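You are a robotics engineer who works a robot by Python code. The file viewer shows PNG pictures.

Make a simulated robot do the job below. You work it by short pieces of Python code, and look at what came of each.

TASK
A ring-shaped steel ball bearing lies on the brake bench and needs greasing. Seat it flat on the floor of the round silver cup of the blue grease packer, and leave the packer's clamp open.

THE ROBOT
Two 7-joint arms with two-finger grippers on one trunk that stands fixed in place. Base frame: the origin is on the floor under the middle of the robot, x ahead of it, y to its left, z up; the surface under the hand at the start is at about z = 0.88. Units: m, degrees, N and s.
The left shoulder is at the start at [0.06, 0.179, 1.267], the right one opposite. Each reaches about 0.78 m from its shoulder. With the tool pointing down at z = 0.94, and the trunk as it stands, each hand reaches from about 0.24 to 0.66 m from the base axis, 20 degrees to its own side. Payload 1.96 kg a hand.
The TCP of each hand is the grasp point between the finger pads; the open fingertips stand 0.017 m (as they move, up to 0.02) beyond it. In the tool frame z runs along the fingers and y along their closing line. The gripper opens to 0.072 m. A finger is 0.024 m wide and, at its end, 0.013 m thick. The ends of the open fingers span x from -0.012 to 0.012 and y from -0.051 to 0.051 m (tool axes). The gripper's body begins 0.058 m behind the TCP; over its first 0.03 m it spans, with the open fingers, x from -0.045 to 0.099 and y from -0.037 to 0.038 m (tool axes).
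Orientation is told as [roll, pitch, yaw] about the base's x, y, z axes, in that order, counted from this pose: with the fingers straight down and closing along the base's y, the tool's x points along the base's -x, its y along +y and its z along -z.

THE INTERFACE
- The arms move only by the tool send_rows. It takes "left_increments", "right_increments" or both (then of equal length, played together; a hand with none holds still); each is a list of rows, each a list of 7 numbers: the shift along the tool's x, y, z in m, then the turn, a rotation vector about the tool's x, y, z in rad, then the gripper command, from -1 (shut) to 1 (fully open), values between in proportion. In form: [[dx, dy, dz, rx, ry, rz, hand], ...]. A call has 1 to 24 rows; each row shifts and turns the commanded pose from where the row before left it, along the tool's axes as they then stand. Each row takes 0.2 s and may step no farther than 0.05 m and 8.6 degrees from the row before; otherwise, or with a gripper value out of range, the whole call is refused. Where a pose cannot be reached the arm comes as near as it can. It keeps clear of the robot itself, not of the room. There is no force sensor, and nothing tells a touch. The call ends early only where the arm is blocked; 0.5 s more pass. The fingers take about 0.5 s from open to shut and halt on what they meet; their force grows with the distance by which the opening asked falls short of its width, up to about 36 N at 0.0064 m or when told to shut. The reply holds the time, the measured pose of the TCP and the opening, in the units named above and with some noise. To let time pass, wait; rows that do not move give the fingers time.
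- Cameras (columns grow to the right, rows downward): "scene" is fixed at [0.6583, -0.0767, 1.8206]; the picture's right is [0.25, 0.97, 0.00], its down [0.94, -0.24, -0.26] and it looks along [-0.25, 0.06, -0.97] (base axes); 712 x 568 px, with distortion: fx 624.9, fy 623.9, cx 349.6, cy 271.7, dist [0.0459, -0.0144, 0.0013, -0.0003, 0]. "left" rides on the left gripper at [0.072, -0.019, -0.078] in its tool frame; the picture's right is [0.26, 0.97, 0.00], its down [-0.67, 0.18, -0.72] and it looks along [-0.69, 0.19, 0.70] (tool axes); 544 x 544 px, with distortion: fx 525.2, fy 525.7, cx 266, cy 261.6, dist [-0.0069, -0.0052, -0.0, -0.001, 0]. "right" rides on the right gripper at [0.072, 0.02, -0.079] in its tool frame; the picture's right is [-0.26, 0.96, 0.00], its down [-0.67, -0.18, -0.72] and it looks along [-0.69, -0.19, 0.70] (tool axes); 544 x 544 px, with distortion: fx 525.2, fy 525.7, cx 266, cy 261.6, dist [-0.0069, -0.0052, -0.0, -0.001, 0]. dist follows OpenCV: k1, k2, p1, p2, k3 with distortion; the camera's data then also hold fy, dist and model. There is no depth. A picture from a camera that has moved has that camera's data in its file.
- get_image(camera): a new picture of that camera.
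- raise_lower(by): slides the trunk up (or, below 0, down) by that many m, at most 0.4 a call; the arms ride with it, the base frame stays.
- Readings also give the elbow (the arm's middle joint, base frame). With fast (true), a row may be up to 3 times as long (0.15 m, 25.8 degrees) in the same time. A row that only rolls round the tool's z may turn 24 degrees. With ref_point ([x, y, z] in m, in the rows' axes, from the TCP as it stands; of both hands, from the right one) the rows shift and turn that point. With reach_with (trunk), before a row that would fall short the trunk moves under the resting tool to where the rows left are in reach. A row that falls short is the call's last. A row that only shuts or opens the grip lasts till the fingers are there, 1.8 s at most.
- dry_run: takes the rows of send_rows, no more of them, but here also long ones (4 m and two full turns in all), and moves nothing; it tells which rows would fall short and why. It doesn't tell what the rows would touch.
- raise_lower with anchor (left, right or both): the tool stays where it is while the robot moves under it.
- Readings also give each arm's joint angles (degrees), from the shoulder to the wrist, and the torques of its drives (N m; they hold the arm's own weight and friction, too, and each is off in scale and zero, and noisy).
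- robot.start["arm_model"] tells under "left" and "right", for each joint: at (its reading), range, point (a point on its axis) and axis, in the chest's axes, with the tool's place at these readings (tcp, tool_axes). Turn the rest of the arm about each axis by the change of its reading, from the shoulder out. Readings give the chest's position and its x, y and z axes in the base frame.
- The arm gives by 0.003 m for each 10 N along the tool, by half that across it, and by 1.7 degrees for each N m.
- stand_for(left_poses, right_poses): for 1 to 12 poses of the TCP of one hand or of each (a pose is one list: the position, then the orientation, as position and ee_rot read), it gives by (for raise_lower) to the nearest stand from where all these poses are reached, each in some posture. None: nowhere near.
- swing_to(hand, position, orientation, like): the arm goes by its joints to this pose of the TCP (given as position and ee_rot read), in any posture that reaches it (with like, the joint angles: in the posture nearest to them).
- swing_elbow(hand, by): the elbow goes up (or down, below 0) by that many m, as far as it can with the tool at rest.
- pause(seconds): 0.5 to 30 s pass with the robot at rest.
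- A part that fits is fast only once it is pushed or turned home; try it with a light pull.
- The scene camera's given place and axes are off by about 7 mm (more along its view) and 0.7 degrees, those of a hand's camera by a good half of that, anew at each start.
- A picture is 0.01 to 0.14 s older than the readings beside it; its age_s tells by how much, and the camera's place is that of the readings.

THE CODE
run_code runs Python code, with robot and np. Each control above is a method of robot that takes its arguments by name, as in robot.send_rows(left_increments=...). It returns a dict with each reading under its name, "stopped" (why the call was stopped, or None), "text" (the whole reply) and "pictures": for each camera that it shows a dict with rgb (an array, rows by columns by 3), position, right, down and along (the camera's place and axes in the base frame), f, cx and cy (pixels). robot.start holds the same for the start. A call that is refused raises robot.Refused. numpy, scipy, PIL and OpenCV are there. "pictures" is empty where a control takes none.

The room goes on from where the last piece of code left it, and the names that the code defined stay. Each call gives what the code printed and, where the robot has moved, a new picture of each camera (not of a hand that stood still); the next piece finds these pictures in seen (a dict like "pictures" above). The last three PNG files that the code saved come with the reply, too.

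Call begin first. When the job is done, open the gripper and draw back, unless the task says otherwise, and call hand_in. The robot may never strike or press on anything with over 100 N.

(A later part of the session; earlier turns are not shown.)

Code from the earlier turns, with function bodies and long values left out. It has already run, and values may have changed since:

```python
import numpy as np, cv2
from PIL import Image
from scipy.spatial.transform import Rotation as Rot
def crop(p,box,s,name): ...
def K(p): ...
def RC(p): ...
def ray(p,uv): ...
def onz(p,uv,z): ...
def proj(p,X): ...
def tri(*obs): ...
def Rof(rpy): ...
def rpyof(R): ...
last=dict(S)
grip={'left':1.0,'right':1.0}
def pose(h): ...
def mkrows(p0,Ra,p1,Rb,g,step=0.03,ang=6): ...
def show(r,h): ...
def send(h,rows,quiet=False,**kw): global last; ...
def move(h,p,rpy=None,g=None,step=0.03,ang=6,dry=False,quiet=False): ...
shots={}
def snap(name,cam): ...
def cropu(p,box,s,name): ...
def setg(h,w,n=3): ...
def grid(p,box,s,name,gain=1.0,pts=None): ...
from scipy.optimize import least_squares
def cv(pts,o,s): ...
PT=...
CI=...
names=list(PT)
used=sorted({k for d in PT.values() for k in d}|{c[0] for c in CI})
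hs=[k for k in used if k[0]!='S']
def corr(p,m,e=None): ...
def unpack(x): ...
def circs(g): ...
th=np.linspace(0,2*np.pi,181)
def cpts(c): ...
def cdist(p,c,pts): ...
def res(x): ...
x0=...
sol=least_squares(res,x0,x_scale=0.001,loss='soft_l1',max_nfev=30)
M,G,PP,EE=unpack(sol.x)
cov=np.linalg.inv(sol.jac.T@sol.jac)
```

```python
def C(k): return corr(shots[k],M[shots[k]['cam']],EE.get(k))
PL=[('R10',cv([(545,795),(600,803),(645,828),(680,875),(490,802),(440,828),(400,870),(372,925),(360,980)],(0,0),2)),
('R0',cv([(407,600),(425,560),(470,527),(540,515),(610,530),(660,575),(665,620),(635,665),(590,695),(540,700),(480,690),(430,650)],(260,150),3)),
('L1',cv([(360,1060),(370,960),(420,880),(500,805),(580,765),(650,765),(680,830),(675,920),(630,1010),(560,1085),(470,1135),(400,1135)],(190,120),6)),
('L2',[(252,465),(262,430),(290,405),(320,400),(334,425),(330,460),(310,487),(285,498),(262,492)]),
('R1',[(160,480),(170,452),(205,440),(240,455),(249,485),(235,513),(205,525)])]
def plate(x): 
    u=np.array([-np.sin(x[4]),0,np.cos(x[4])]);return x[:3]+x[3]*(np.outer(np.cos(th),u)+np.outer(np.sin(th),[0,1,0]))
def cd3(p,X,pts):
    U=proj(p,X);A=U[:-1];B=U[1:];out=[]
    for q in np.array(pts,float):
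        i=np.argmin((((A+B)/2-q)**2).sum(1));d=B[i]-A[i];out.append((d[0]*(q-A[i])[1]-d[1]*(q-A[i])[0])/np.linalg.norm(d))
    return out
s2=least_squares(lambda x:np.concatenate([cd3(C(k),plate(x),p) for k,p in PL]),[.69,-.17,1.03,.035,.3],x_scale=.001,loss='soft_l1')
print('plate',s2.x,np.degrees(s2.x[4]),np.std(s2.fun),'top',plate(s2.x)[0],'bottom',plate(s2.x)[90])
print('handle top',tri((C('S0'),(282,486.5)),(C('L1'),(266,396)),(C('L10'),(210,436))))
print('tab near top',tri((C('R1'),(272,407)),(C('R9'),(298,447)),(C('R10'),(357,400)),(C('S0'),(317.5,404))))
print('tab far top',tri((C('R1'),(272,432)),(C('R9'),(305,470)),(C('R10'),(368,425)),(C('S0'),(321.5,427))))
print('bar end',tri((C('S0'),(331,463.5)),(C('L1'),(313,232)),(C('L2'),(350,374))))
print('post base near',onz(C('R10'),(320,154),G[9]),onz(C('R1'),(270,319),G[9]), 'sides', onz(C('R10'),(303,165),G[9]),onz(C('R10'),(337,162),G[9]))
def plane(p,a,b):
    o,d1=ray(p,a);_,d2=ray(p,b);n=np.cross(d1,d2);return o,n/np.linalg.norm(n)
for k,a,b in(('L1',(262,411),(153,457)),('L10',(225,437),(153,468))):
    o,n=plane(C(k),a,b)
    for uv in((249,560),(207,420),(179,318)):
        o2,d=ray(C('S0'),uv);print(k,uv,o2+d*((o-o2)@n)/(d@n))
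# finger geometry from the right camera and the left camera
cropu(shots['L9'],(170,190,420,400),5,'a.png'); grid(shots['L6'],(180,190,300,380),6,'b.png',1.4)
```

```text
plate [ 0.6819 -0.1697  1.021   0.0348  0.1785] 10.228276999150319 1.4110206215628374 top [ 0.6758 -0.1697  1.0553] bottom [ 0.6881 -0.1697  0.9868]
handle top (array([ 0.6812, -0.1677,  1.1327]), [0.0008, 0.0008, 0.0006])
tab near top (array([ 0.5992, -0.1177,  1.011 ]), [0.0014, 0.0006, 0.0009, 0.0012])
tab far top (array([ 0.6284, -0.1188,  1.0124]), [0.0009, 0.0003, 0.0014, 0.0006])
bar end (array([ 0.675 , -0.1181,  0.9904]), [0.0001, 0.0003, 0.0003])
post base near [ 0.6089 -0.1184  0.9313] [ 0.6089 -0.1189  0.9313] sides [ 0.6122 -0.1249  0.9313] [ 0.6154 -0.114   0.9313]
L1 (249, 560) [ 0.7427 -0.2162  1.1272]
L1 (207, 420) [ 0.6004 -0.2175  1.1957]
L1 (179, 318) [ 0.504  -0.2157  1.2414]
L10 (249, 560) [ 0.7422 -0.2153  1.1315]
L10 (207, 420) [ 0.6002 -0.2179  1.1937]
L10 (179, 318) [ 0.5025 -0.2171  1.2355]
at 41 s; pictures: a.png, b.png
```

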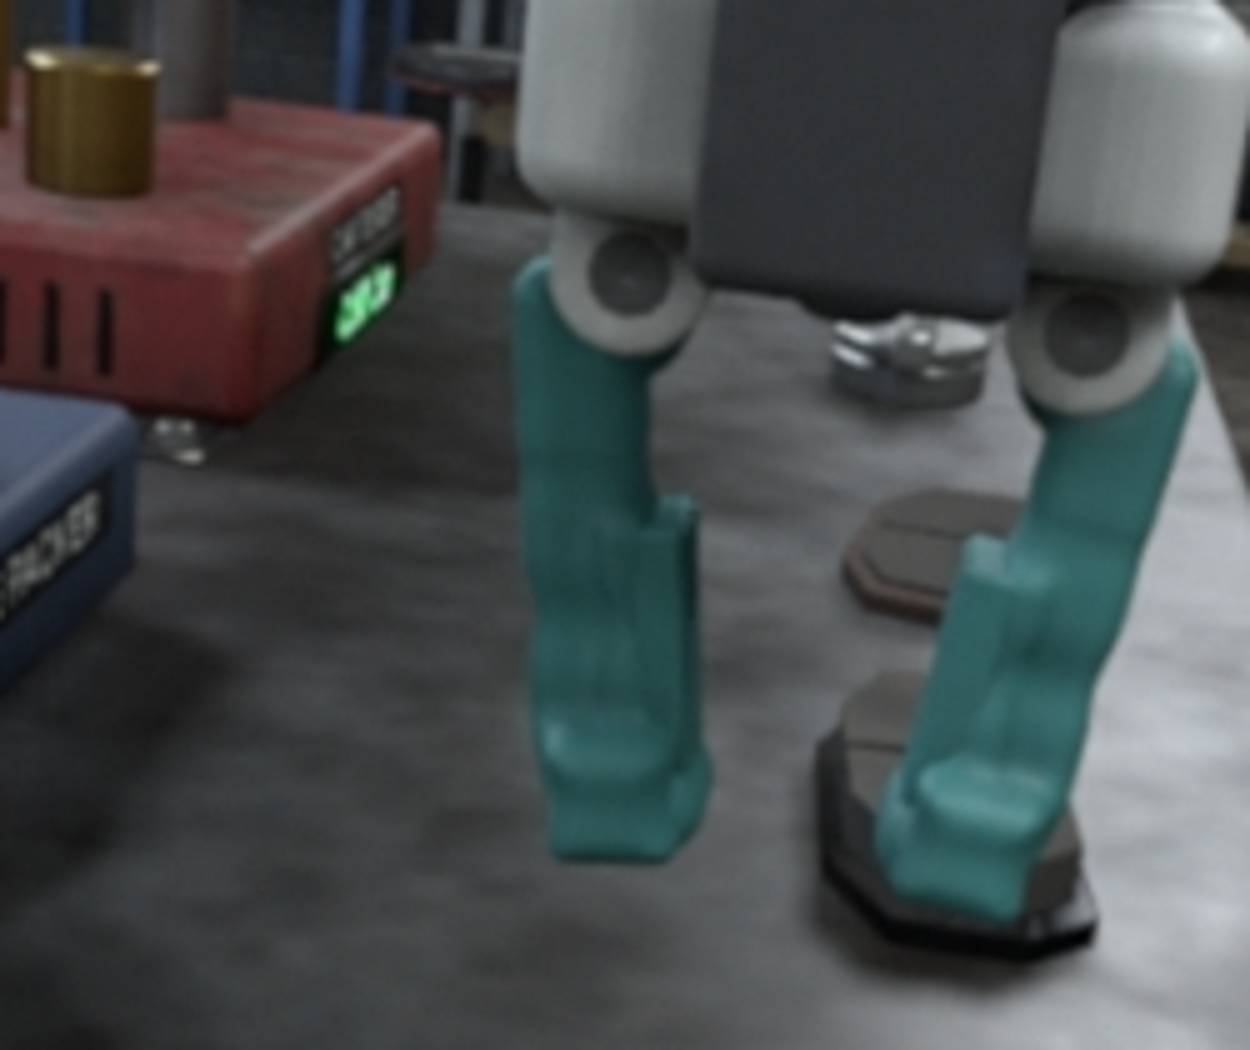

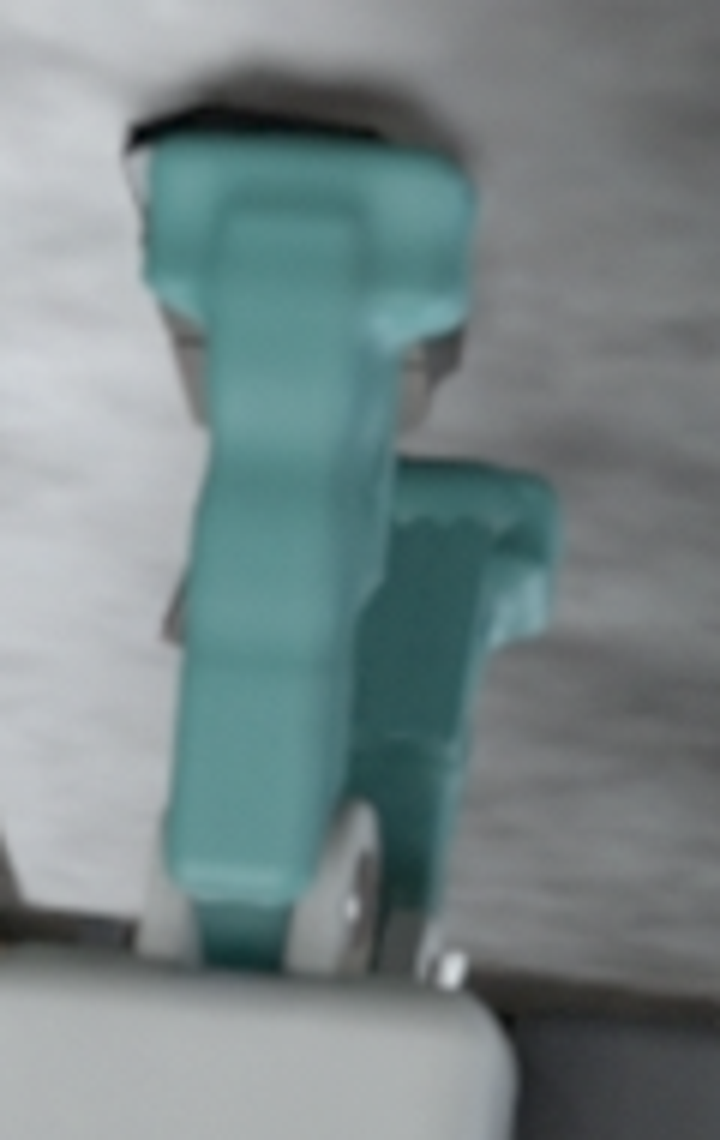

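```python
from scipy.spatial import cKDTree
def box(lo,hi,d=0.002):
    ax=[np.linspace(a,b,max(2,int(round((b-a)/d))+1)) for a,b in zip(lo,hi)]
    g=np.array(np.meshgrid(*ax,indexing='ij')).reshape(3,-1).T
    on=(np.isclose(g,lo)|np.isclose(g,hi)).sum(1); return g[on>=1],g[on>=2]
def cyl(a,b,r,d=0.002):
    a=np.array(a,float);b=np.array(b,float);L=np.linalg.norm(b-a);w=(b-a)/L;u=np.cross(w,[0.3,1,0.1]);u/=np.linalg.norm(u);v=np.cross(w,u)
    t=np.linspace(0,2*np.pi,max(8,int(2*np.pi*r/d)),endpoint=False);ring=np.outer(np.cos(t),u)+np.outer(np.sin(t),v)
    P=[a+w*s+r*ring for s in np.linspace(0,L,max(2,int(L/d)))]+[e+rr*ring for e in(a,b) for rr in np.arange(0,r,d)]
    return np.vstack(P),np.vstack([a+r*ring,b+r*ring])
GM={'body':box([-.023,-.038,-.088],[.023,.038,-.058]),'front':box([-.045,-.018,-.094],[-.02,.018,-.058]),'flange':cyl([0,0,-.09],[0,0,-.118],.035),
'wrist':cyl([0,0,-.125],[0,0,-.225],.045),'cam':box([.062,.003,-.098],[.099,.038,-.058]),'brk':box([.03,.005,-.105],[.08,.03,-.088]),
'fingU':box([-.009,-.036,-.058],[.009,.036,-.02]),'fingL':box([-.012,-.031,-.02],[.012,.031,.0])}
def ov(k,p,R,name,s=2,bx=(0,0,544,544),rot=True):
    pts=[(proj(C(k) if k in EE or k[0]=='S' else corr(shots[k],M[shots[k]['cam']]),e@R.T+p),(255,0,0)) for _,e in GM.values()]
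    im=grid(shots[k],bx,s,None,1.3,pts); Image.fromarray(im[::-1,::-1] if rot else im).save(name)
ov('L6',shots['R4']['tcp'],shots['R4']['R'],'a.png',3,(40,190,340,544))
ov('L9',shots['R7']['tcp'],shots['R7']['R'],'b.png',3,(130,190,430,544))
n=np.array([np.cos(.1785),0,np.sin(.1785)]);pc=s2.x[:3]
OB={'plate':cyl(pc,pc+.004*n,.0355)[0],'arm':cyl([.703,-.169,.985],[.681,-.168,1.134],.0105)[0],'tab':box([.598,-.1235,.99],[.63,-.1135,1.013])[0],
'bar':box([.606,-.1255,.982],[.676,-.1115,.992])[0],'post':cyl([.615,-.119,.931],[.615,-.119,.985],.006)[0],'lever':np.vstack([cyl([.743,-.216,1.129],[.6,-.217,1.195],.007)[0],cyl([.6,-.217,1.195],[.502,-.217,1.24],.012)[0]]),
'base':box([.599,-.265,.929],[.8,-.068,.9313],.003)[0]}
TR={k:cKDTree(v) for k,v in OB.items()}
def clear(p,R):
    out={}
    for o,t in TR.items():
        best=(1,'')
        for g,(P,_) in GM.items():
            if o=='base' and g.startswith('fing'): continue
            d=t.query(P[::2]@R.T+p,distance_upper_bound=.05)[0].min()
            if d<best[0]: best=(round(float(d)*1000),g) if False else (d,g)
        out[o]=(round(best[0]*1000),best[1])
    return out
cup=np.array([G[6],G[7]])
for ps in(-10,-20,-30,-40):
  for t in(18,22,26,30):
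    a=np.radians(ps);f=np.array([np.cos(a),np.sin(a)]);rt=np.array([np.sin(a),-np.cos(a)])
    p=np.r_[cup+.026*rt-.013*np.sin(np.radians(t))*f,.945+.0195*np.cos(np.radians(t))+.011*np.sin(np.radians(t))]
    print(ps,t,p,clear(p,Rof([0,-t,ps])))
```

```text
-10 18 [ 0.653  -0.1945  0.9669] {'plate': (0, 'front'), 'arm': (9, 'front'), 'tab': (25, 'cam'), 'bar': (30, 'fingU'), 'post': (39, 'cam'), 'lever': (1, 'wrist'), 'base': (1000, '')}
-10 22 [ 0.6522 -0.1943  0.9672] {'plate': (4, 'front'), 'arm': (13, 'front'), 'tab': (26, 'body'), 'bar': (30, 'fingU'), 'post': (38, 'body'), 'lever': (1, 'wrist'), 'base': (1000, '')}
-10 26 [ 0.6514 -0.1942  0.9673] {'plate': (9, 'front'), 'arm': (17, 'front'), 'tab': (25, 'body'), 'bar': (29, 'fingU'), 'post': (35, 'body'), 'lever': (6, 'wrist'), 'base': (1000, '')}
-10 30 [ 0.6506 -0.194   0.9674] {'plate': (15, 'front'), 'arm': (22, 'front'), 'tab': (24, 'body'), 'bar': (27, 'body'), 'post': (33, 'body'), 'lever': (17, 'wrist'), 'base': (1000, '')}
-20 18 [ 0.6488 -0.1926  0.9669] {'plate': (1, 'front'), 'arm': (13, 'front'), 'tab': (11, 'cam'), 'bar': (22, 'cam'), 'post': (30, 'cam'), 'lever': (0, 'wrist'), 'base': (1000, '')}
-20 22 [ 0.648  -0.1923  0.9672] {'plate': (6, 'front'), 'arm': (15, 'front'), 'tab': (13, 'cam'), 'bar': (22, 'cam'), 'post': (29, 'cam'), 'lever': (6, 'wrist'), 'base': (1000, '')}
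-20 26 [ 0.6473 -0.192   0.9673] {'plate': (11, 'front'), 'arm': (19, 'front'), 'tab': (16, 'cam'), 'bar': (23, 'cam'), 'post': (29, 'cam'), 'lever': (17, 'wrist'), 'base': (1000, '')}
-20 30 [ 0.6465 -0.1918  0.9674] {'plate': (16, 'front'), 'arm': (23, 'front'), 'tab': (14, 'body'), 'bar': (21, 'body'), 'post': (27, 'body'), 'lever': (29, 'wrist'), 'base': (1000, '')}
-30 18 [ 0.645  -0.1901  0.9669] {'plate': (4, 'front'), 'arm': (16, 'front'), 'tab': (1, 'cam'), 'bar': (15, 'cam'), 'post': (22, 'cam'), 'lever': (8, 'wrist'), 'base': (1000, '')}
-30 22 [ 0.6443 -0.1896  0.9672] {'plate': (8, 'front'), 'arm': (18, 'front'), 'tab': (4, 'cam'), 'bar': (14, 'cam'), 'post': (20, 'cam'), 'lever': (19, 'wrist'), 'base': (1000, '')}
-30 26 [ 0.6436 -0.1892  0.9673] {'plate': (13, 'front'), 'arm': (21, 'front'), 'tab': (6, 'cam'), 'bar': (15, 'cam'), 'post': (19, 'cam'), 'lever': (31, 'wrist'), 'base': (1000, '')}
-30 30 [ 0.6429 -0.1888  0.9674] {'plate': (18, 'front'), 'arm': (25, 'front'), 'tab': (6, 'body'), 'bar': (17, 'cam'), 'post': (20, 'cam'), 'lever': (43, 'wrist'), 'base': (1000, '')}
-40 18 [ 0.6417 -0.1869  0.9669] {'plate': (7, 'front'), 'arm': (18, 'body'), 'tab': (0, 'cam'), 'bar': (11, 'cam'), 'post': (19, 'cam'), 'lever': (20, 'wrist'), 'base': (1000, '')}
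-40 22 [ 0.6411 -0.1863  0.9672] {'plate': (11, 'front'), 'arm': (21, 'front'), 'tab': (1, 'cam'), 'bar': (7, 'cam'), 'post': (16, 'cam'), 'lever': (32, 'wrist'), 'base': (1000, '')}
-40 26 [ 0.6404 -0.1858  0.9673] {'plate': (15, 'front'), 'arm': (23, 'front'), 'tab': (2, 'cam'), 'bar': (7, 'cam'), 'post': (15, 'cam'), 'lever': (45, 'wrist'), 'base': (1000, '')}
-40 30 [ 0.6398 -0.1853  0.9674] {'plate': (19, 'front'), 'arm': (26, 'front'), 'tab': (1, 'body'), 'bar': (9, 'cam'), 'post': (15, 'cam'), 'lever': (1000, ''), 'base': (44, 'cam')}
at 41 s; pictures: a.png, b.png
```

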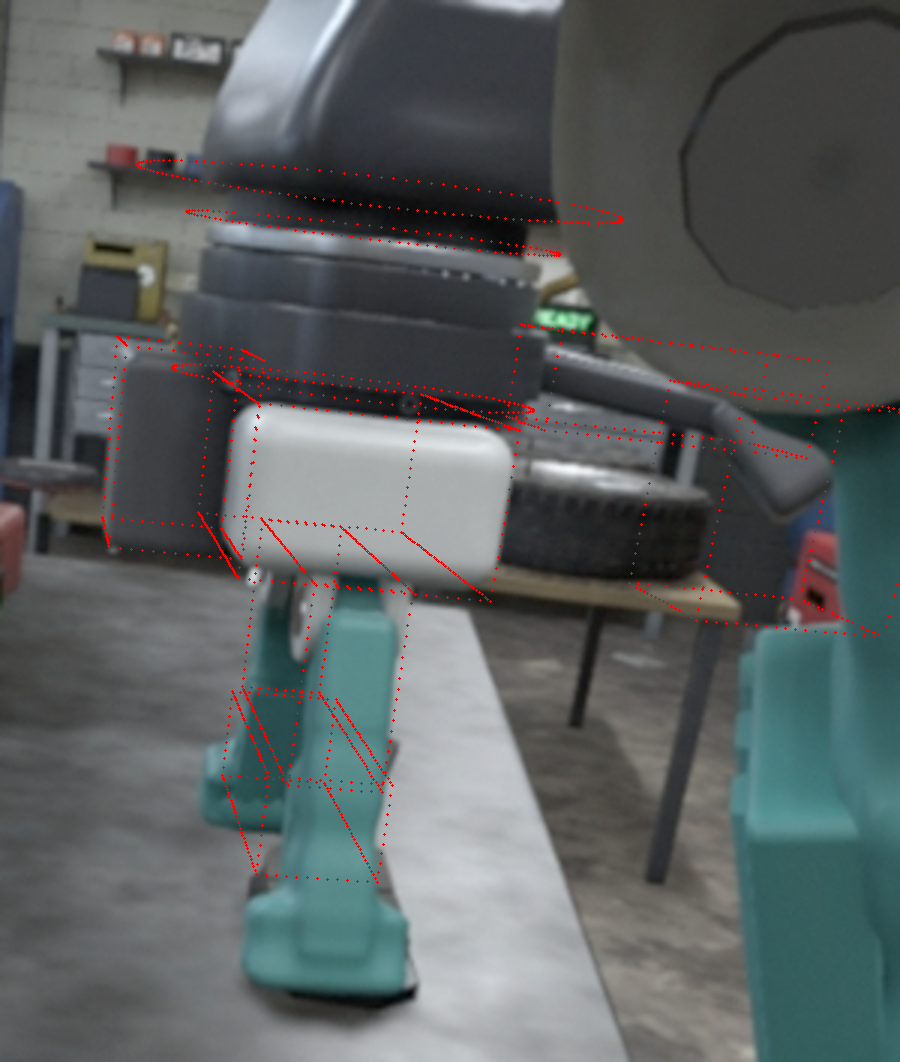

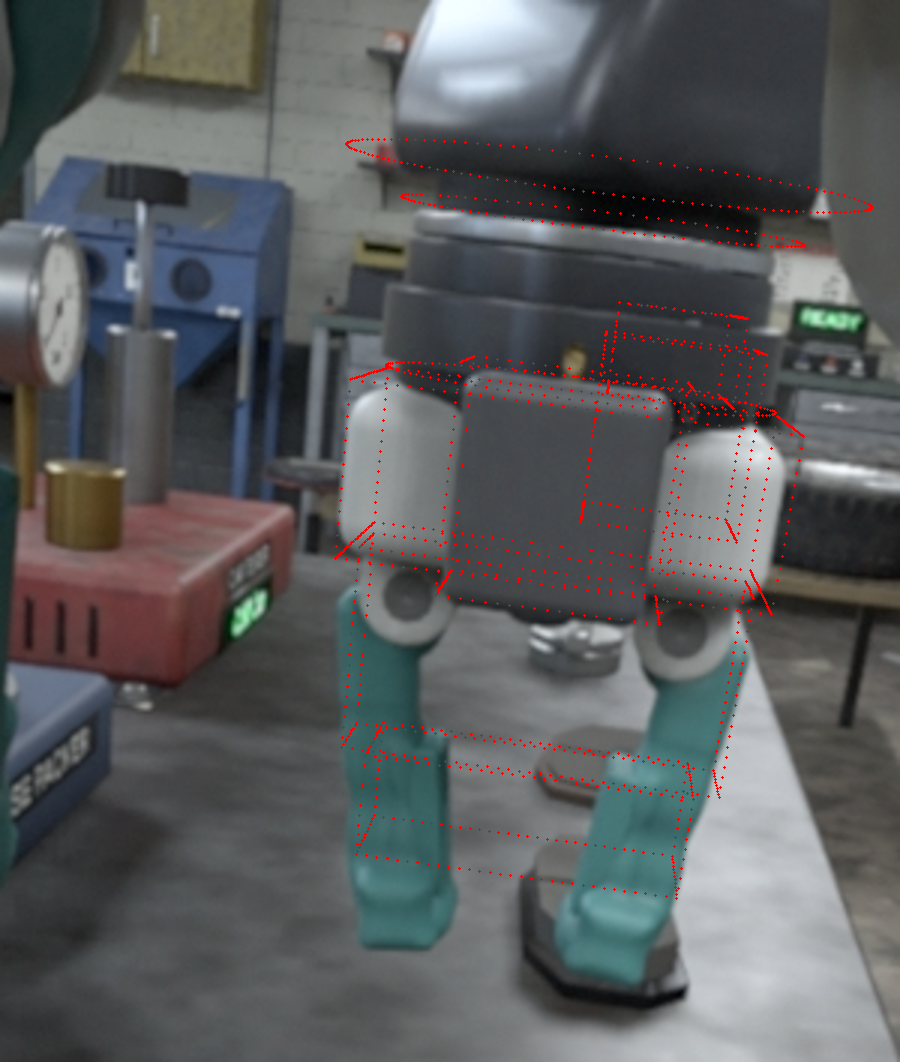

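```python
TH=25; YP=15
def frame(ps):
    a=np.radians(ps);return np.array([np.cos(a),np.sin(a),0]),np.array([np.sin(a),-np.cos(a),0])
f,rt=frame(YP); bc=np.array([G[0],G[1],G[2]])
pick=bc+0.0245*rt-0.0056*f+np.array([0,0,0.0118-0.005])
print(pick)
move('right',pick+[0,0,0.06],[0,-TH,YP],dry=True)
move('left',[0.44,0.17,0.97],[0,-18,-92],dry=True)
move('right',pick+[0,0,0.06],[0,-TH,YP],g=0.034/0.036-1)
move('right',pick+[0,0,0.028],[0,-TH,YP],step=0.015)
```

```text
[0.4553 0.0065 0.9085]
every row is in reach
every row is in reach
right pos [0.4549, 0.0067, 0.9691] rot [-0.2, -24.9, 15.0] w 0.0343 stopped None t 42.5
   q [-41.9, 23.1, -15.8, 119.0, 0.6, 14.3, 13.2] tq [0.22, -10.58, -0.2, -4.79, 0.07, -0.62, -0.09] elbow [0.1683, -0.0928, 1.36]
right pos [0.4567, 0.0072, 0.9349] rot [-0.1, -24.9, 14.9] w 0.0343 stopped None t 43.6
   q [-39.8, 28.5, -13.7, 118.8, 1.8, 9.2, 12.6] tq [0.37, -10.64, -0.51, -4.82, 0.04, -0.56, -0.01] elbow [0.1882, -0.0833, 1.3463]
at 44 s; pictures: scene, right
```

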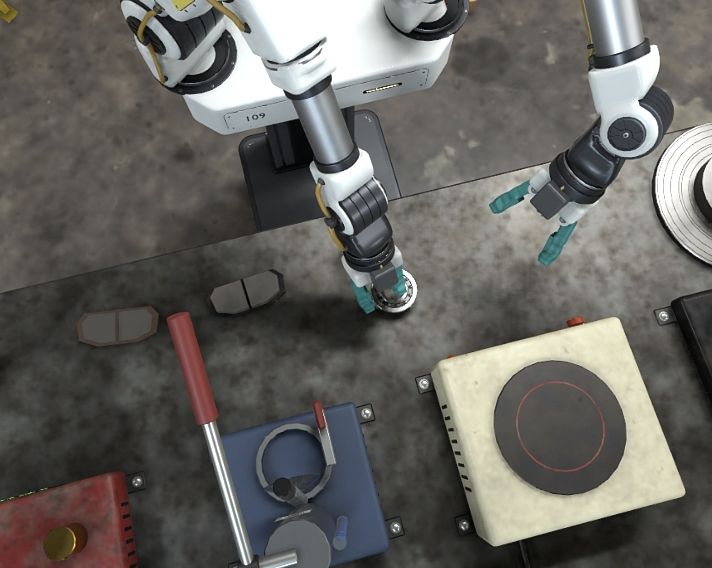

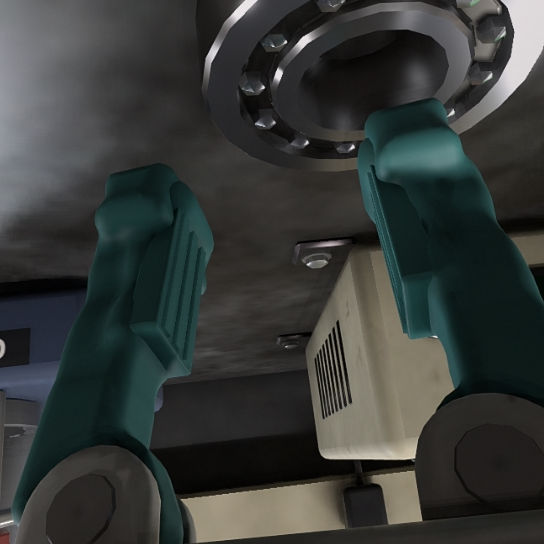

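```python
move('left',[0.44,0.17,0.97],[0,-18,-92]); snap('L13','left'); snap('R12','right')
def CC(k): return corr(shots[k],M[shots[k]['cam']],EE.get(k))
def tips(w):
    out=[]
    for s in(-1,1):
        c=w/2+0.0005
        ys=sorted([s*(c+0.001),s*(c+0.013)])
        out.append(box([-.012,ys[0],.007],[.012,ys[1],.0195],0.001)[1])
    return np.vstack(out)
def ov2(k,name,bx=(0,0,544,544),s=2,cs=('bi_t','bo_t','bo_b','bi_b'),tip=True,extra=[]):
    c=CC(k);cc=circs(G);p,R=pose('right')
    pts=[(proj(c,cpts(cc[n])),(255,0,0)) for n in cs]+[(proj(c,e),(0,255,255)) for e in extra]
    if tip: pts.append((proj(c,tips(last['right_grip_width'])@R.T+p),(255,255,0)))
    im=grid(shots[k],bx,s,None,1.4,pts); Image.fromarray(im[::-1,::-1] if k[0]!='S' else im).save(name)
ov2('R12','a.png',(60,0,544,300),3); ov2('L13','b.png',(120,60,440,400),3)
```

```text
left pos [0.4405, 0.1706, 0.9712] rot [0.1, -17.8, -92.0] w 0.0722 stopped None t 45.6
   q [24.8, 26.2, 19.9, 112.1, 12.4, 46.2, -107.5] tq [0.14, -9.95, 1.34, -4.79, 0.22, 0.1, 0.1] elbow [0.2, 0.2292, 1.3565]
at 46 s; pictures: scene, left, a.png, b.png
```

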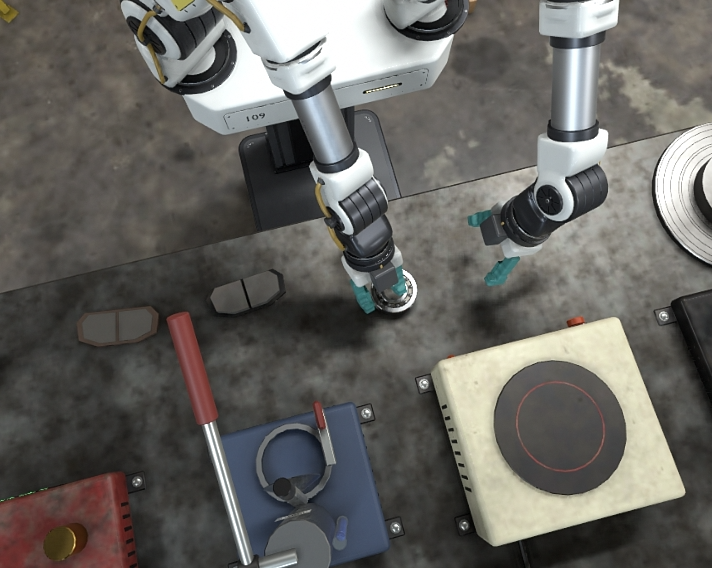

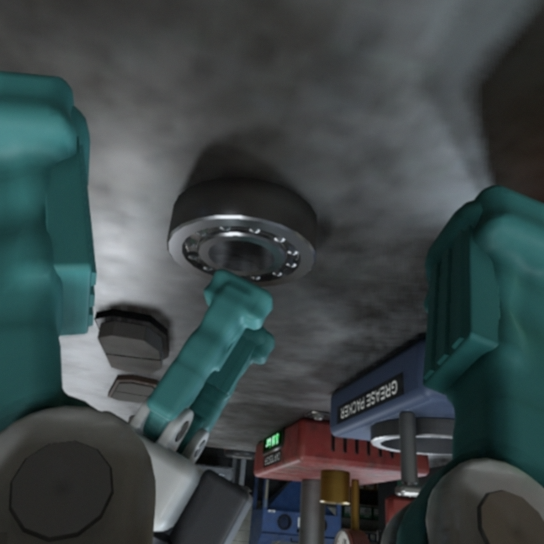

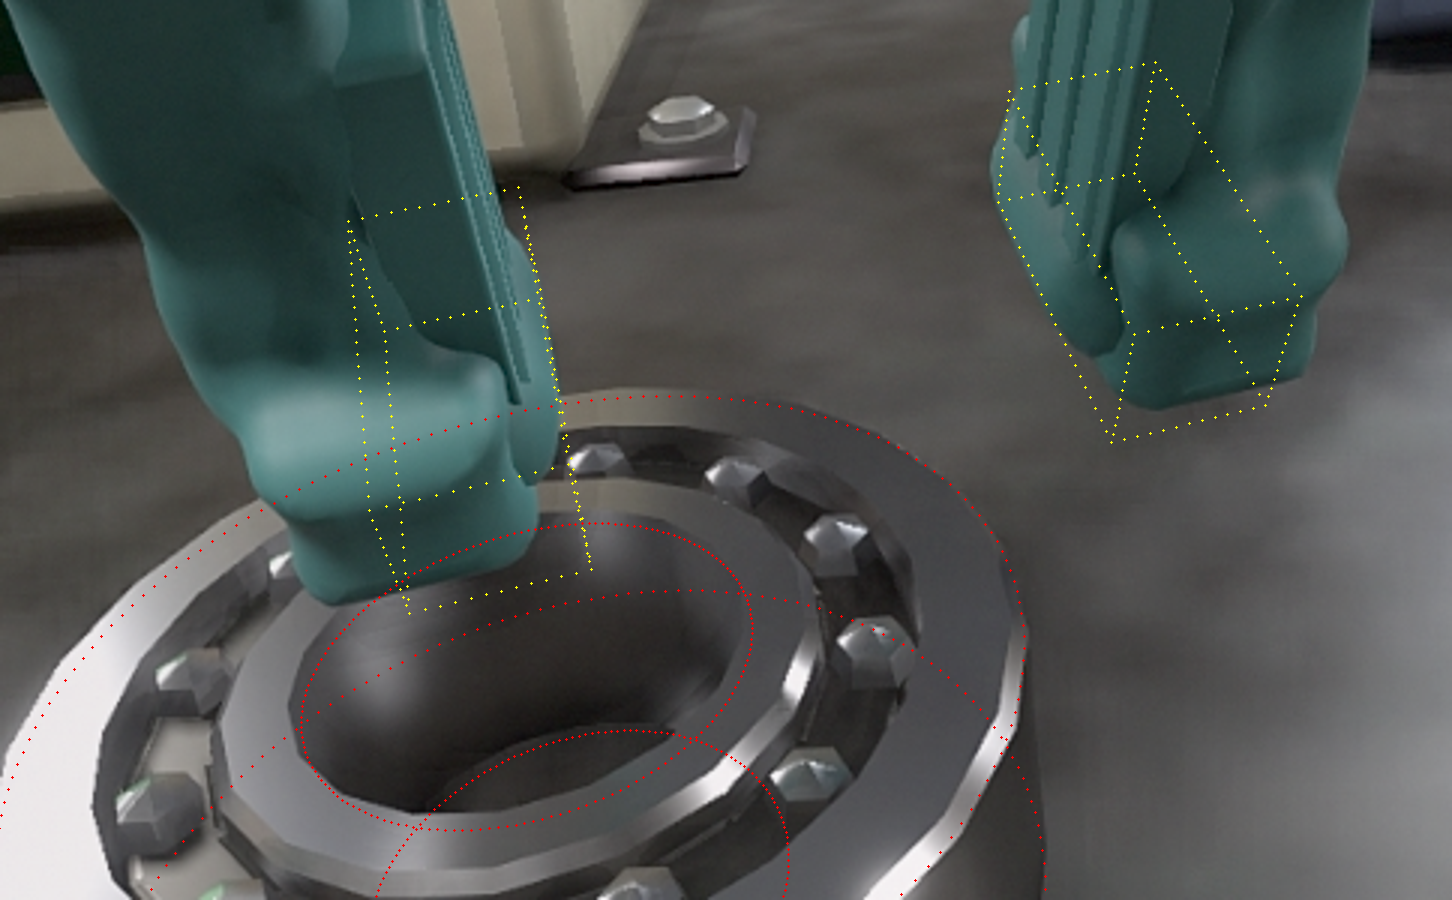

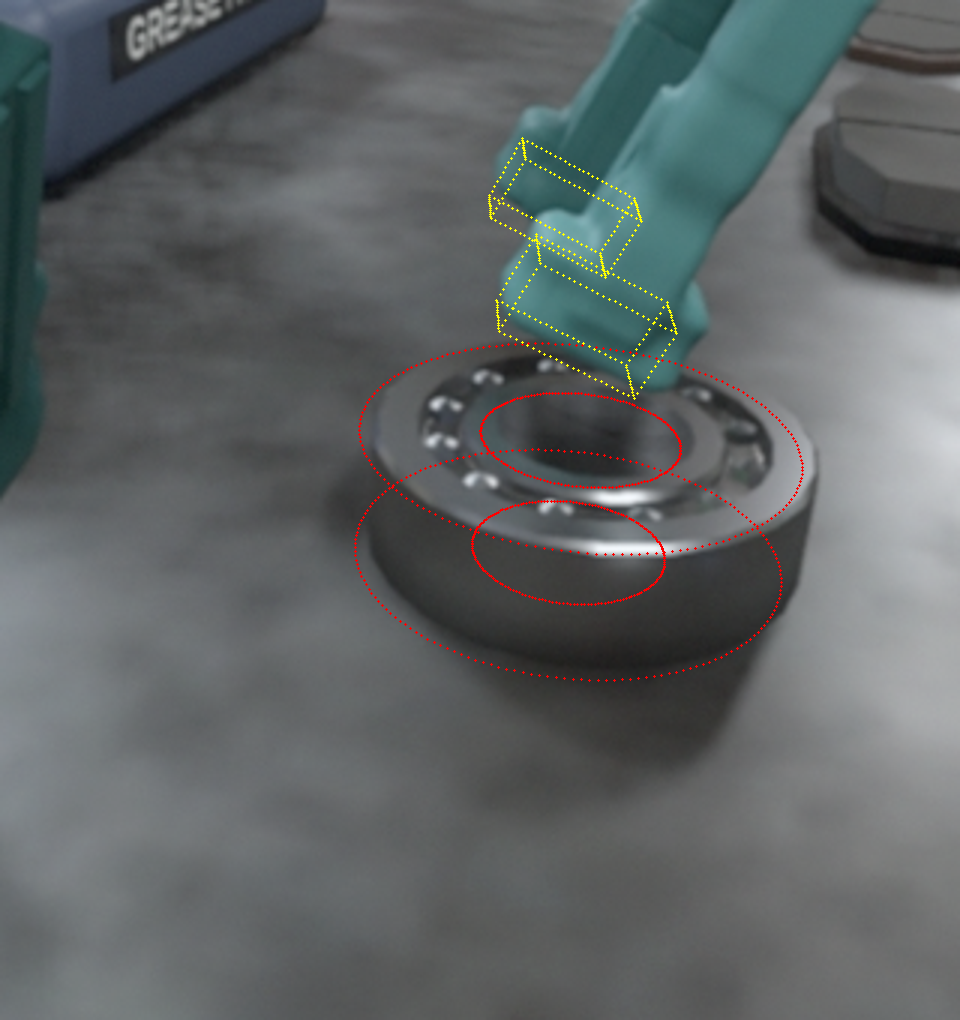

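```python
def unrot(pts,bx,s):
    W=(bx[2]-bx[0])*s;H=(bx[3]-bx[1])*s
    return cv([(W-1-u,H-1-v) for u,v in pts],bx[:2],s)
def ontool(k,uv,x):
    c=CC(k);o,d=ray(c,uv);p,R=shots[k]['tcp'],shots[k]['R'];o=R.T@(o-p);d=R.T@d;return o+d*(x-o[0])/d[0]
for uv in unrot([(320,603),(525,560),(250,450),(500,400),(1140,407),(1303,375),(1115,245),(1345,240)],(60,0,544,300),3): print(ontool('R12',uv,0.0115)*1000)
# bore as seen now
pts=unrot([(290,705),(310,655),(540,512),(620,510),(690,535),(735,585),(740,650),(700,720),(620,775),(520,808),(420,812),(340,785),(300,745)],(60,0,544,300),3)
c=CC('R12')
s3=least_squares(lambda x:cdist(c,(x[0],x[1],x[2],G[4]),pts),[G[0],G[1],G[2]],x_scale=.001);print(s3.x,G[:3],np.std(s3.fun))
p,R=pose('right');d=p-s3.x;print('tcp rel bore fwd,right,up',d@f,d@rt,d[2])
```

```text
[11.5    35.6772 16.5888]
[11.5    22.6845 17.2933]
[11.5    35.5972 -0.6509]
[11.5    21.6621 -0.1859]
[ 11.5    -20.6517  16.6327]
[ 11.5    -33.4778  17.5766]
[ 11.5    -16.3213  -2.0687]
[ 11.5    -33.1404   2.6599]
[0.4544 0.0319 0.9029] [0.4544 0.0316 0.9017] 0.9939073659994415
tcp rel bore fwd,right,up -0.004262960817235431 0.024451194483090768 0.03233239956852707
at 46 s; pictures: none, as the robot has not moved
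```

```python
setg('right',0.030,2)
bc=np.array([0.4544,0.0318,0.9022])
pick=bc+0.026*rt-0.0053*f+np.array([0,0,0.0063])
move('right',pick+[0,0,0.018],[0,-TH,YP],step=0.005)
move('right',pick+[0,0,0.011],[0,-TH,YP],step=0.004)
snap('R13','right');snap('L14','left')
p,R=pose('right');d=p-bc;print('tcp rel bore fwd,right,up',d@f,d@rt,d[2])
ov2('R13','a.png',(60,0,544,300),3,tip=False,cs=('bi_t',)); ov2('L14','b.png',(140,140,360,360),5,tip=False,cs=())
```

```text
right pos [0.4565, 0.0071, 0.9354] rot [-0.1, -24.8, 15.0] w 0.03 stopped None t 46.2
   q [-39.9, 28.4, -13.7, 118.8, 1.8, 9.3, 12.6] tq [0.17, -10.4, -0.42, -4.96, 0.01, -0.51, -0.03] elbow [0.1867, -0.0842, 1.3459]
right pos [0.4551, 0.0052, 0.9262] rot [0.0, -25.6, 14.9] w 0.03 stopped None t 46.9
   q [-39.2, 29.6, -13.1, 119.5, 2.0, 6.7, 12.4] tq [0.2, -10.92, -0.17, -4.55, 0.06, -0.56, -0.07] elbow [0.1934, -0.0833, 1.3436]
right pos [0.4554, 0.0043, 0.92] rot [0.0, -24.9, 15.3] w 0.03 stopped None t 47.7
   q [-37.1, 30.7, -11.2, 118.9, 2.0, 6.5, 11.4] tq [0.38, -11.6, -0.37, -4.18, -0.03, -0.6, -0.06] elbow [0.1964, -0.0829, 1.3406]
tcp rel bore fwd,right,up -0.0061515979140302525 0.026821779268051904 0.017800000000000038
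at 48 s; pictures: scene, right, a.png, b.png
```

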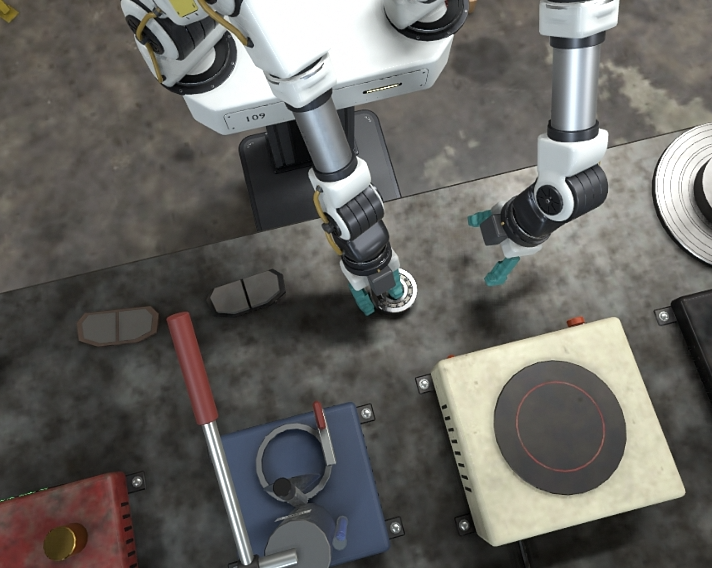

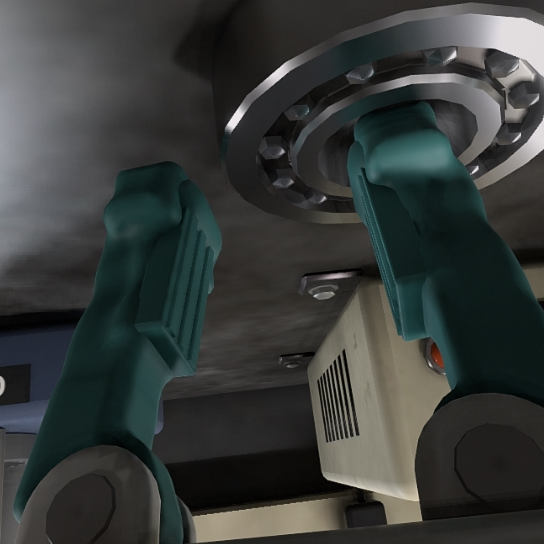

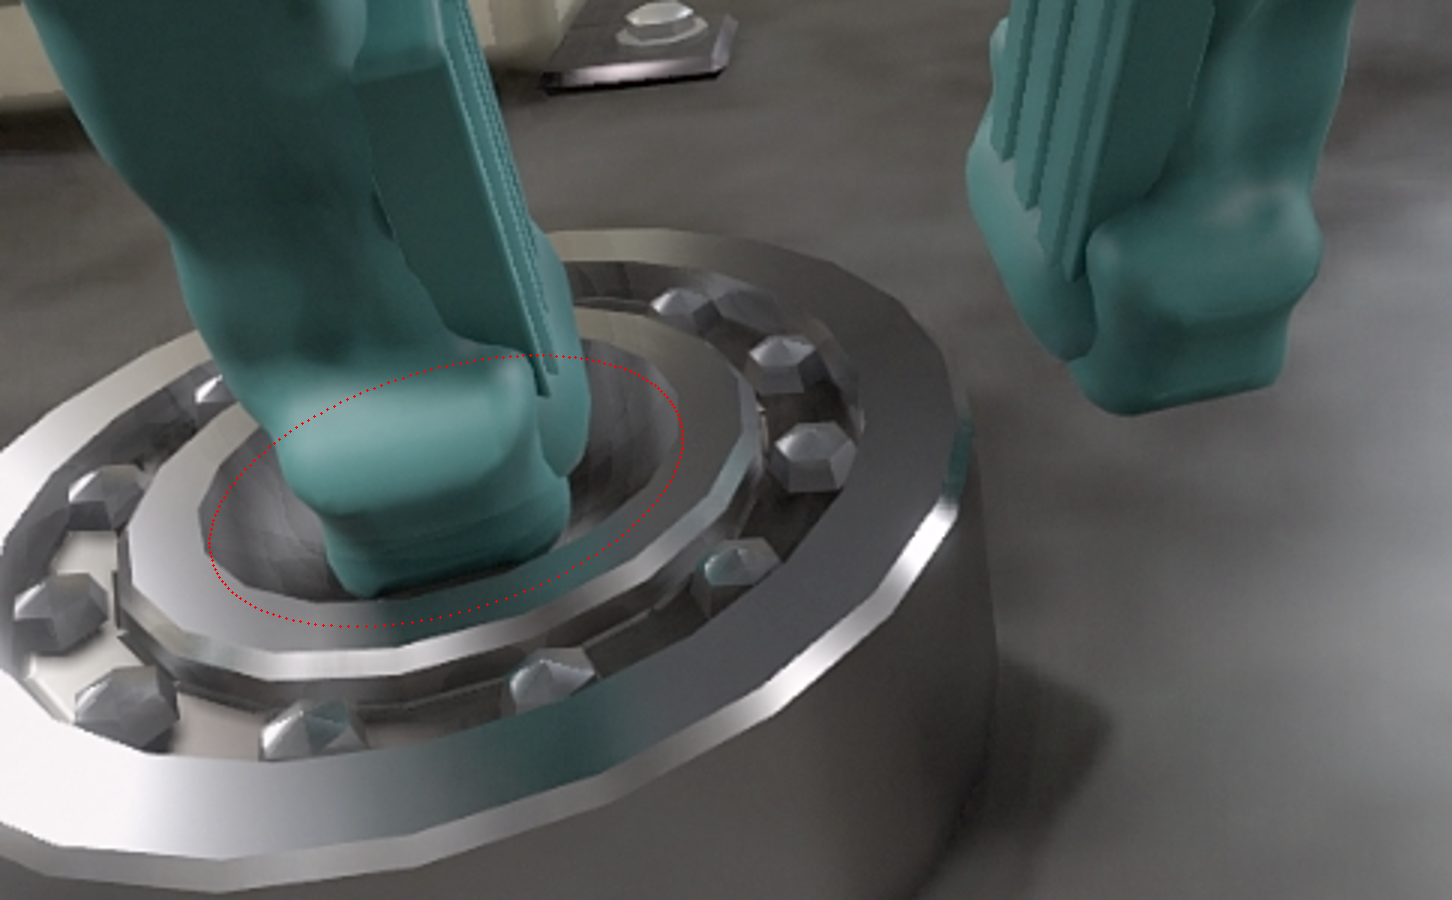

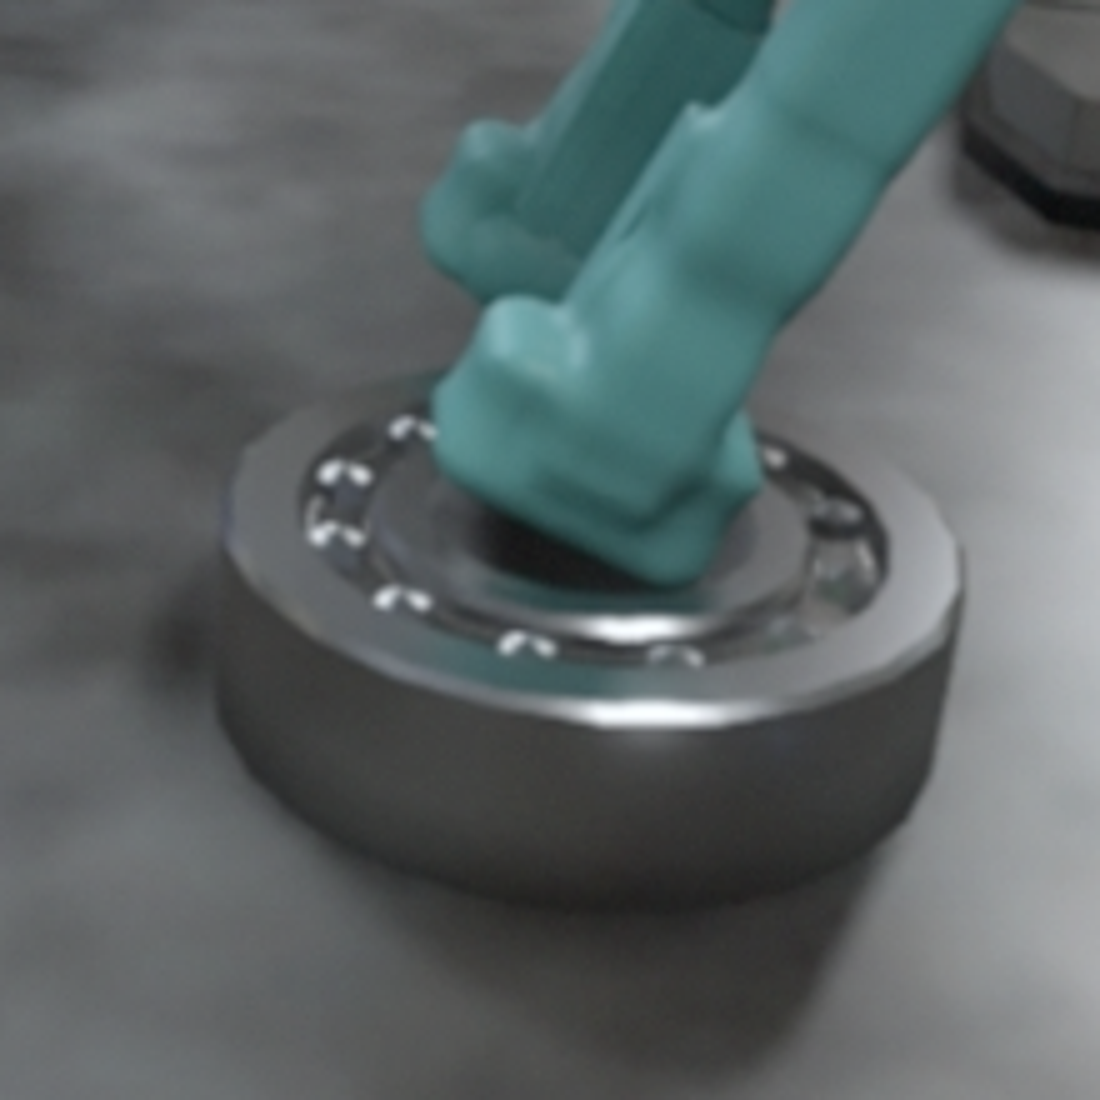

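```python
def rel(h,d,n=None,step=0.004,quiet=False,rot=None):
    p,R=pose(h);d=np.array(d,float)
    Rb=R if rot is None else Rot.from_rotvec(rot).as_matrix()@R
    return send(h,mkrows(p,R,p+d,Rb,grip[h],step,1.5),quiet)
rel('right',0.0015*f-0.0005*rt+[0,0,-0.011],step=0.003)
snap('R14','right');snap('L15','left')
p,R=pose('right');d=p-bc;print('tcp rel bore fwd,right,up',d@f,d@rt,d[2])
ov2('R14','a.png',(60,0,544,300),3,tip=False,cs=('bo_t',)); ov2('L15','b.png',(140,140,360,360),5,tip=False,cs=())
```

```text
right pos [0.4576, 0.0044, 0.9077] rot [0.0, -24.9, 15.3] w 0.03 stopped None t 48.8
   q [-36.6, 33.0, -10.7, 117.9, 2.2, 5.1, 11.4] tq [0.47, -11.44, -0.3, -4.25, 0.02, -0.59, -0.03] elbow [0.2049, -0.0835, 1.3342]
tcp rel bore fwd,right,up -0.004000679191684069 0.027294588584648533 0.005499999999999949
at 49 s; pictures: scene, right, a.png, b.png
```

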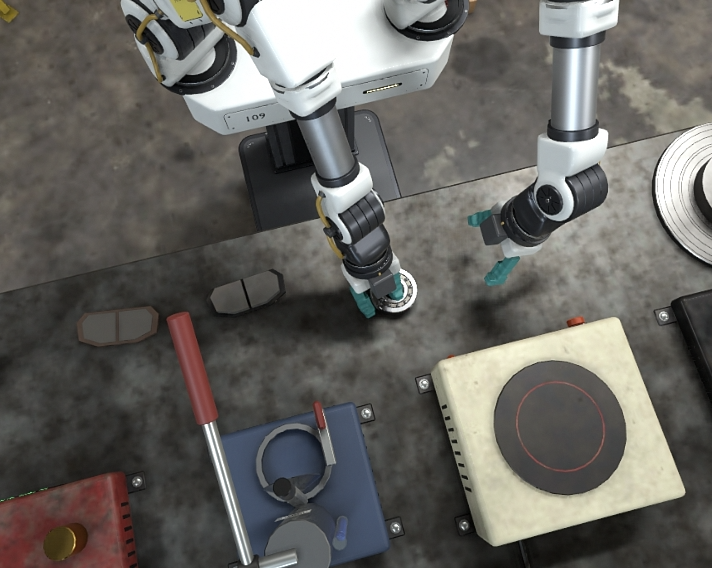

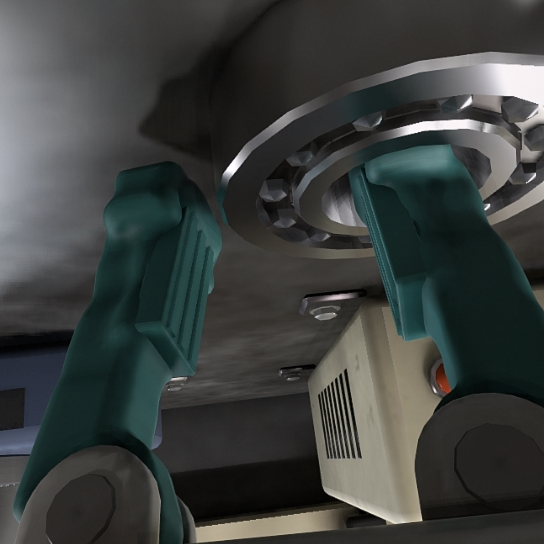

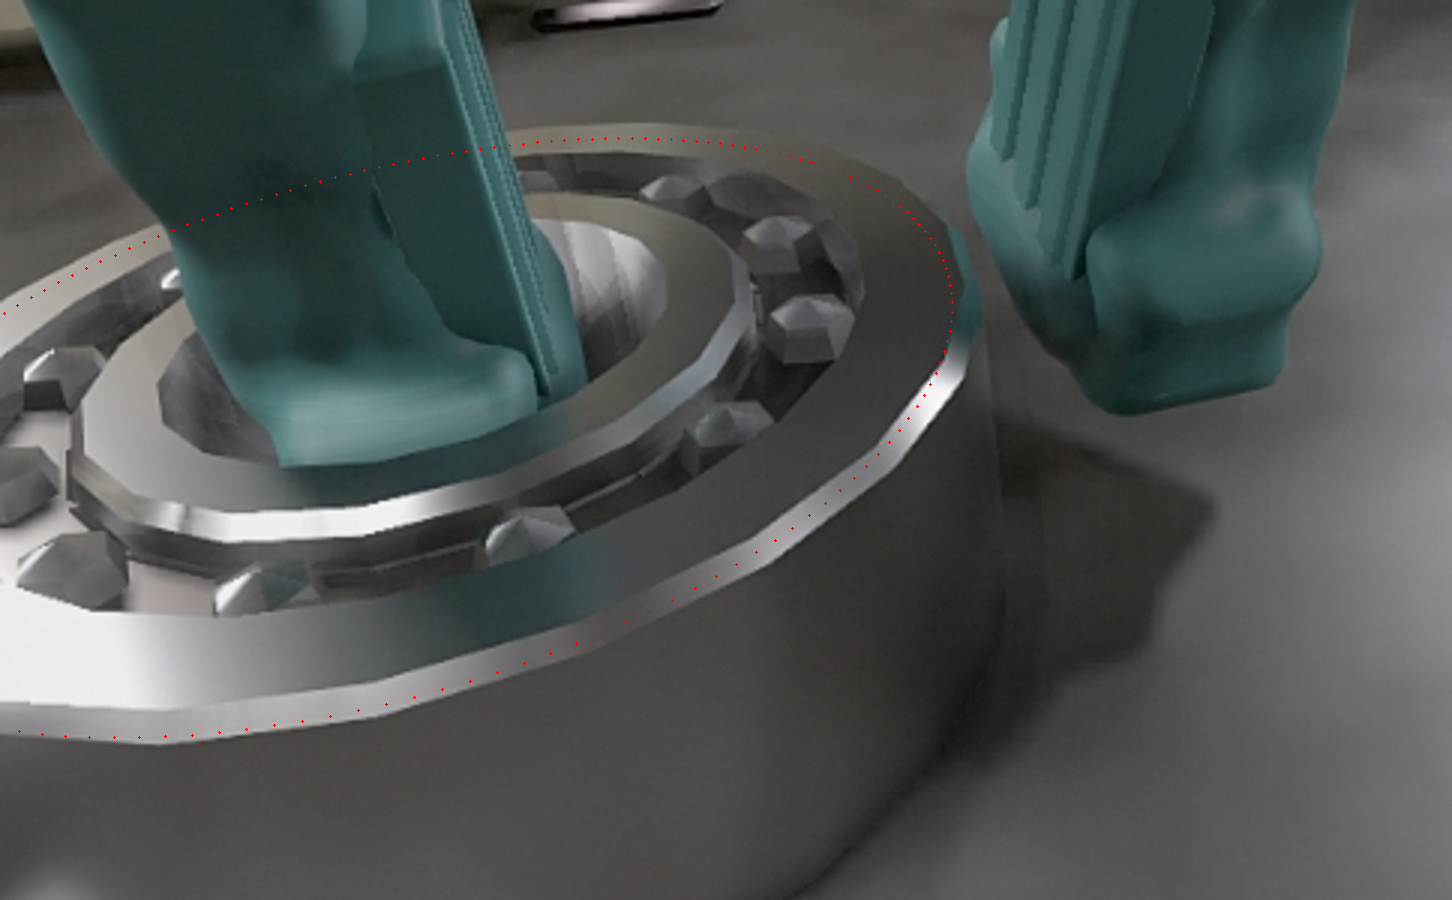

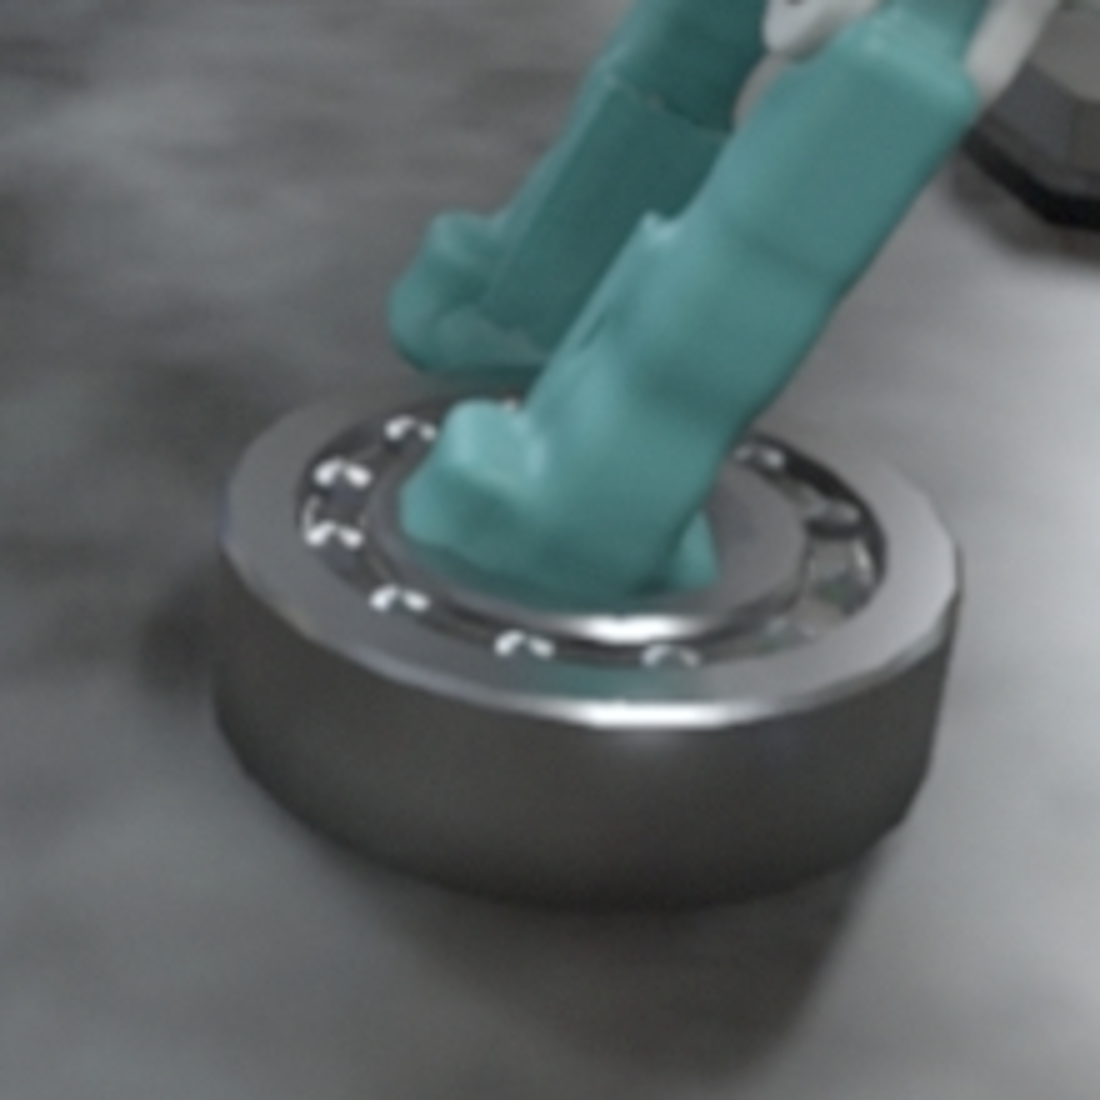

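```python
rel('right',-0.001*rt-0.0005*f,quiet=True)
setg('right',0.024,1); setg('right',0.0,2); snap('R15','right');snap('L16','left')
rel('right',[0,0,0.009],step=0.003)
snap('R16','right');snap('L17','left')
def two(k1,k2,bx,s,name):
    Image.fromarray(np.hstack([grid(shots[k],bx,s,None,1.4)[::-1,::-1] for k in(k1,k2)])).save(name)
two('R15','R16',(100,0,544,320),2,'a.png');two('L16','L17',(140,140,360,360),4,'b.png')
```

```text
right pos [0.4577, 0.0059, 0.9069] rot [0.0, -24.8, 15.3] w 0.024 stopped None t 50.3
   q [-36.9, 33.0, -10.8, 117.9, 2.3, 5.2, 11.5] tq [0.41, -11.53, -0.59, -4.15, 0.04, -0.58, -0.06] elbow [0.2006, -0.0786, 1.3347]
right pos [0.4574, 0.0058, 0.9068] rot [-0.1, -24.7, 15.3] w 0.0181 stopped None t 51.0
   q [-37.1, 33.0, -11.0, 117.9, 2.2, 5.3, 11.6] tq [0.41, -11.22, -0.93, -4.75, 0.06, -0.65, 0.01] elbow [0.2006, -0.0786, 1.3347]
right pos [0.4571, 0.0063, 0.9179] rot [0.1, -24.9, 15.3] w 0.0181 stopped None t 52.1
   q [-37.6, 31.3, -11.5, 118.3, 2.1, 6.6, 11.6] tq [0.05, -12.11, -0.67, -5.3, 0.07, -0.72, -0.02] elbow [0.1988, -0.0823, 1.3389]
at 52 s; pictures: scene, right, a.png, b.png
```

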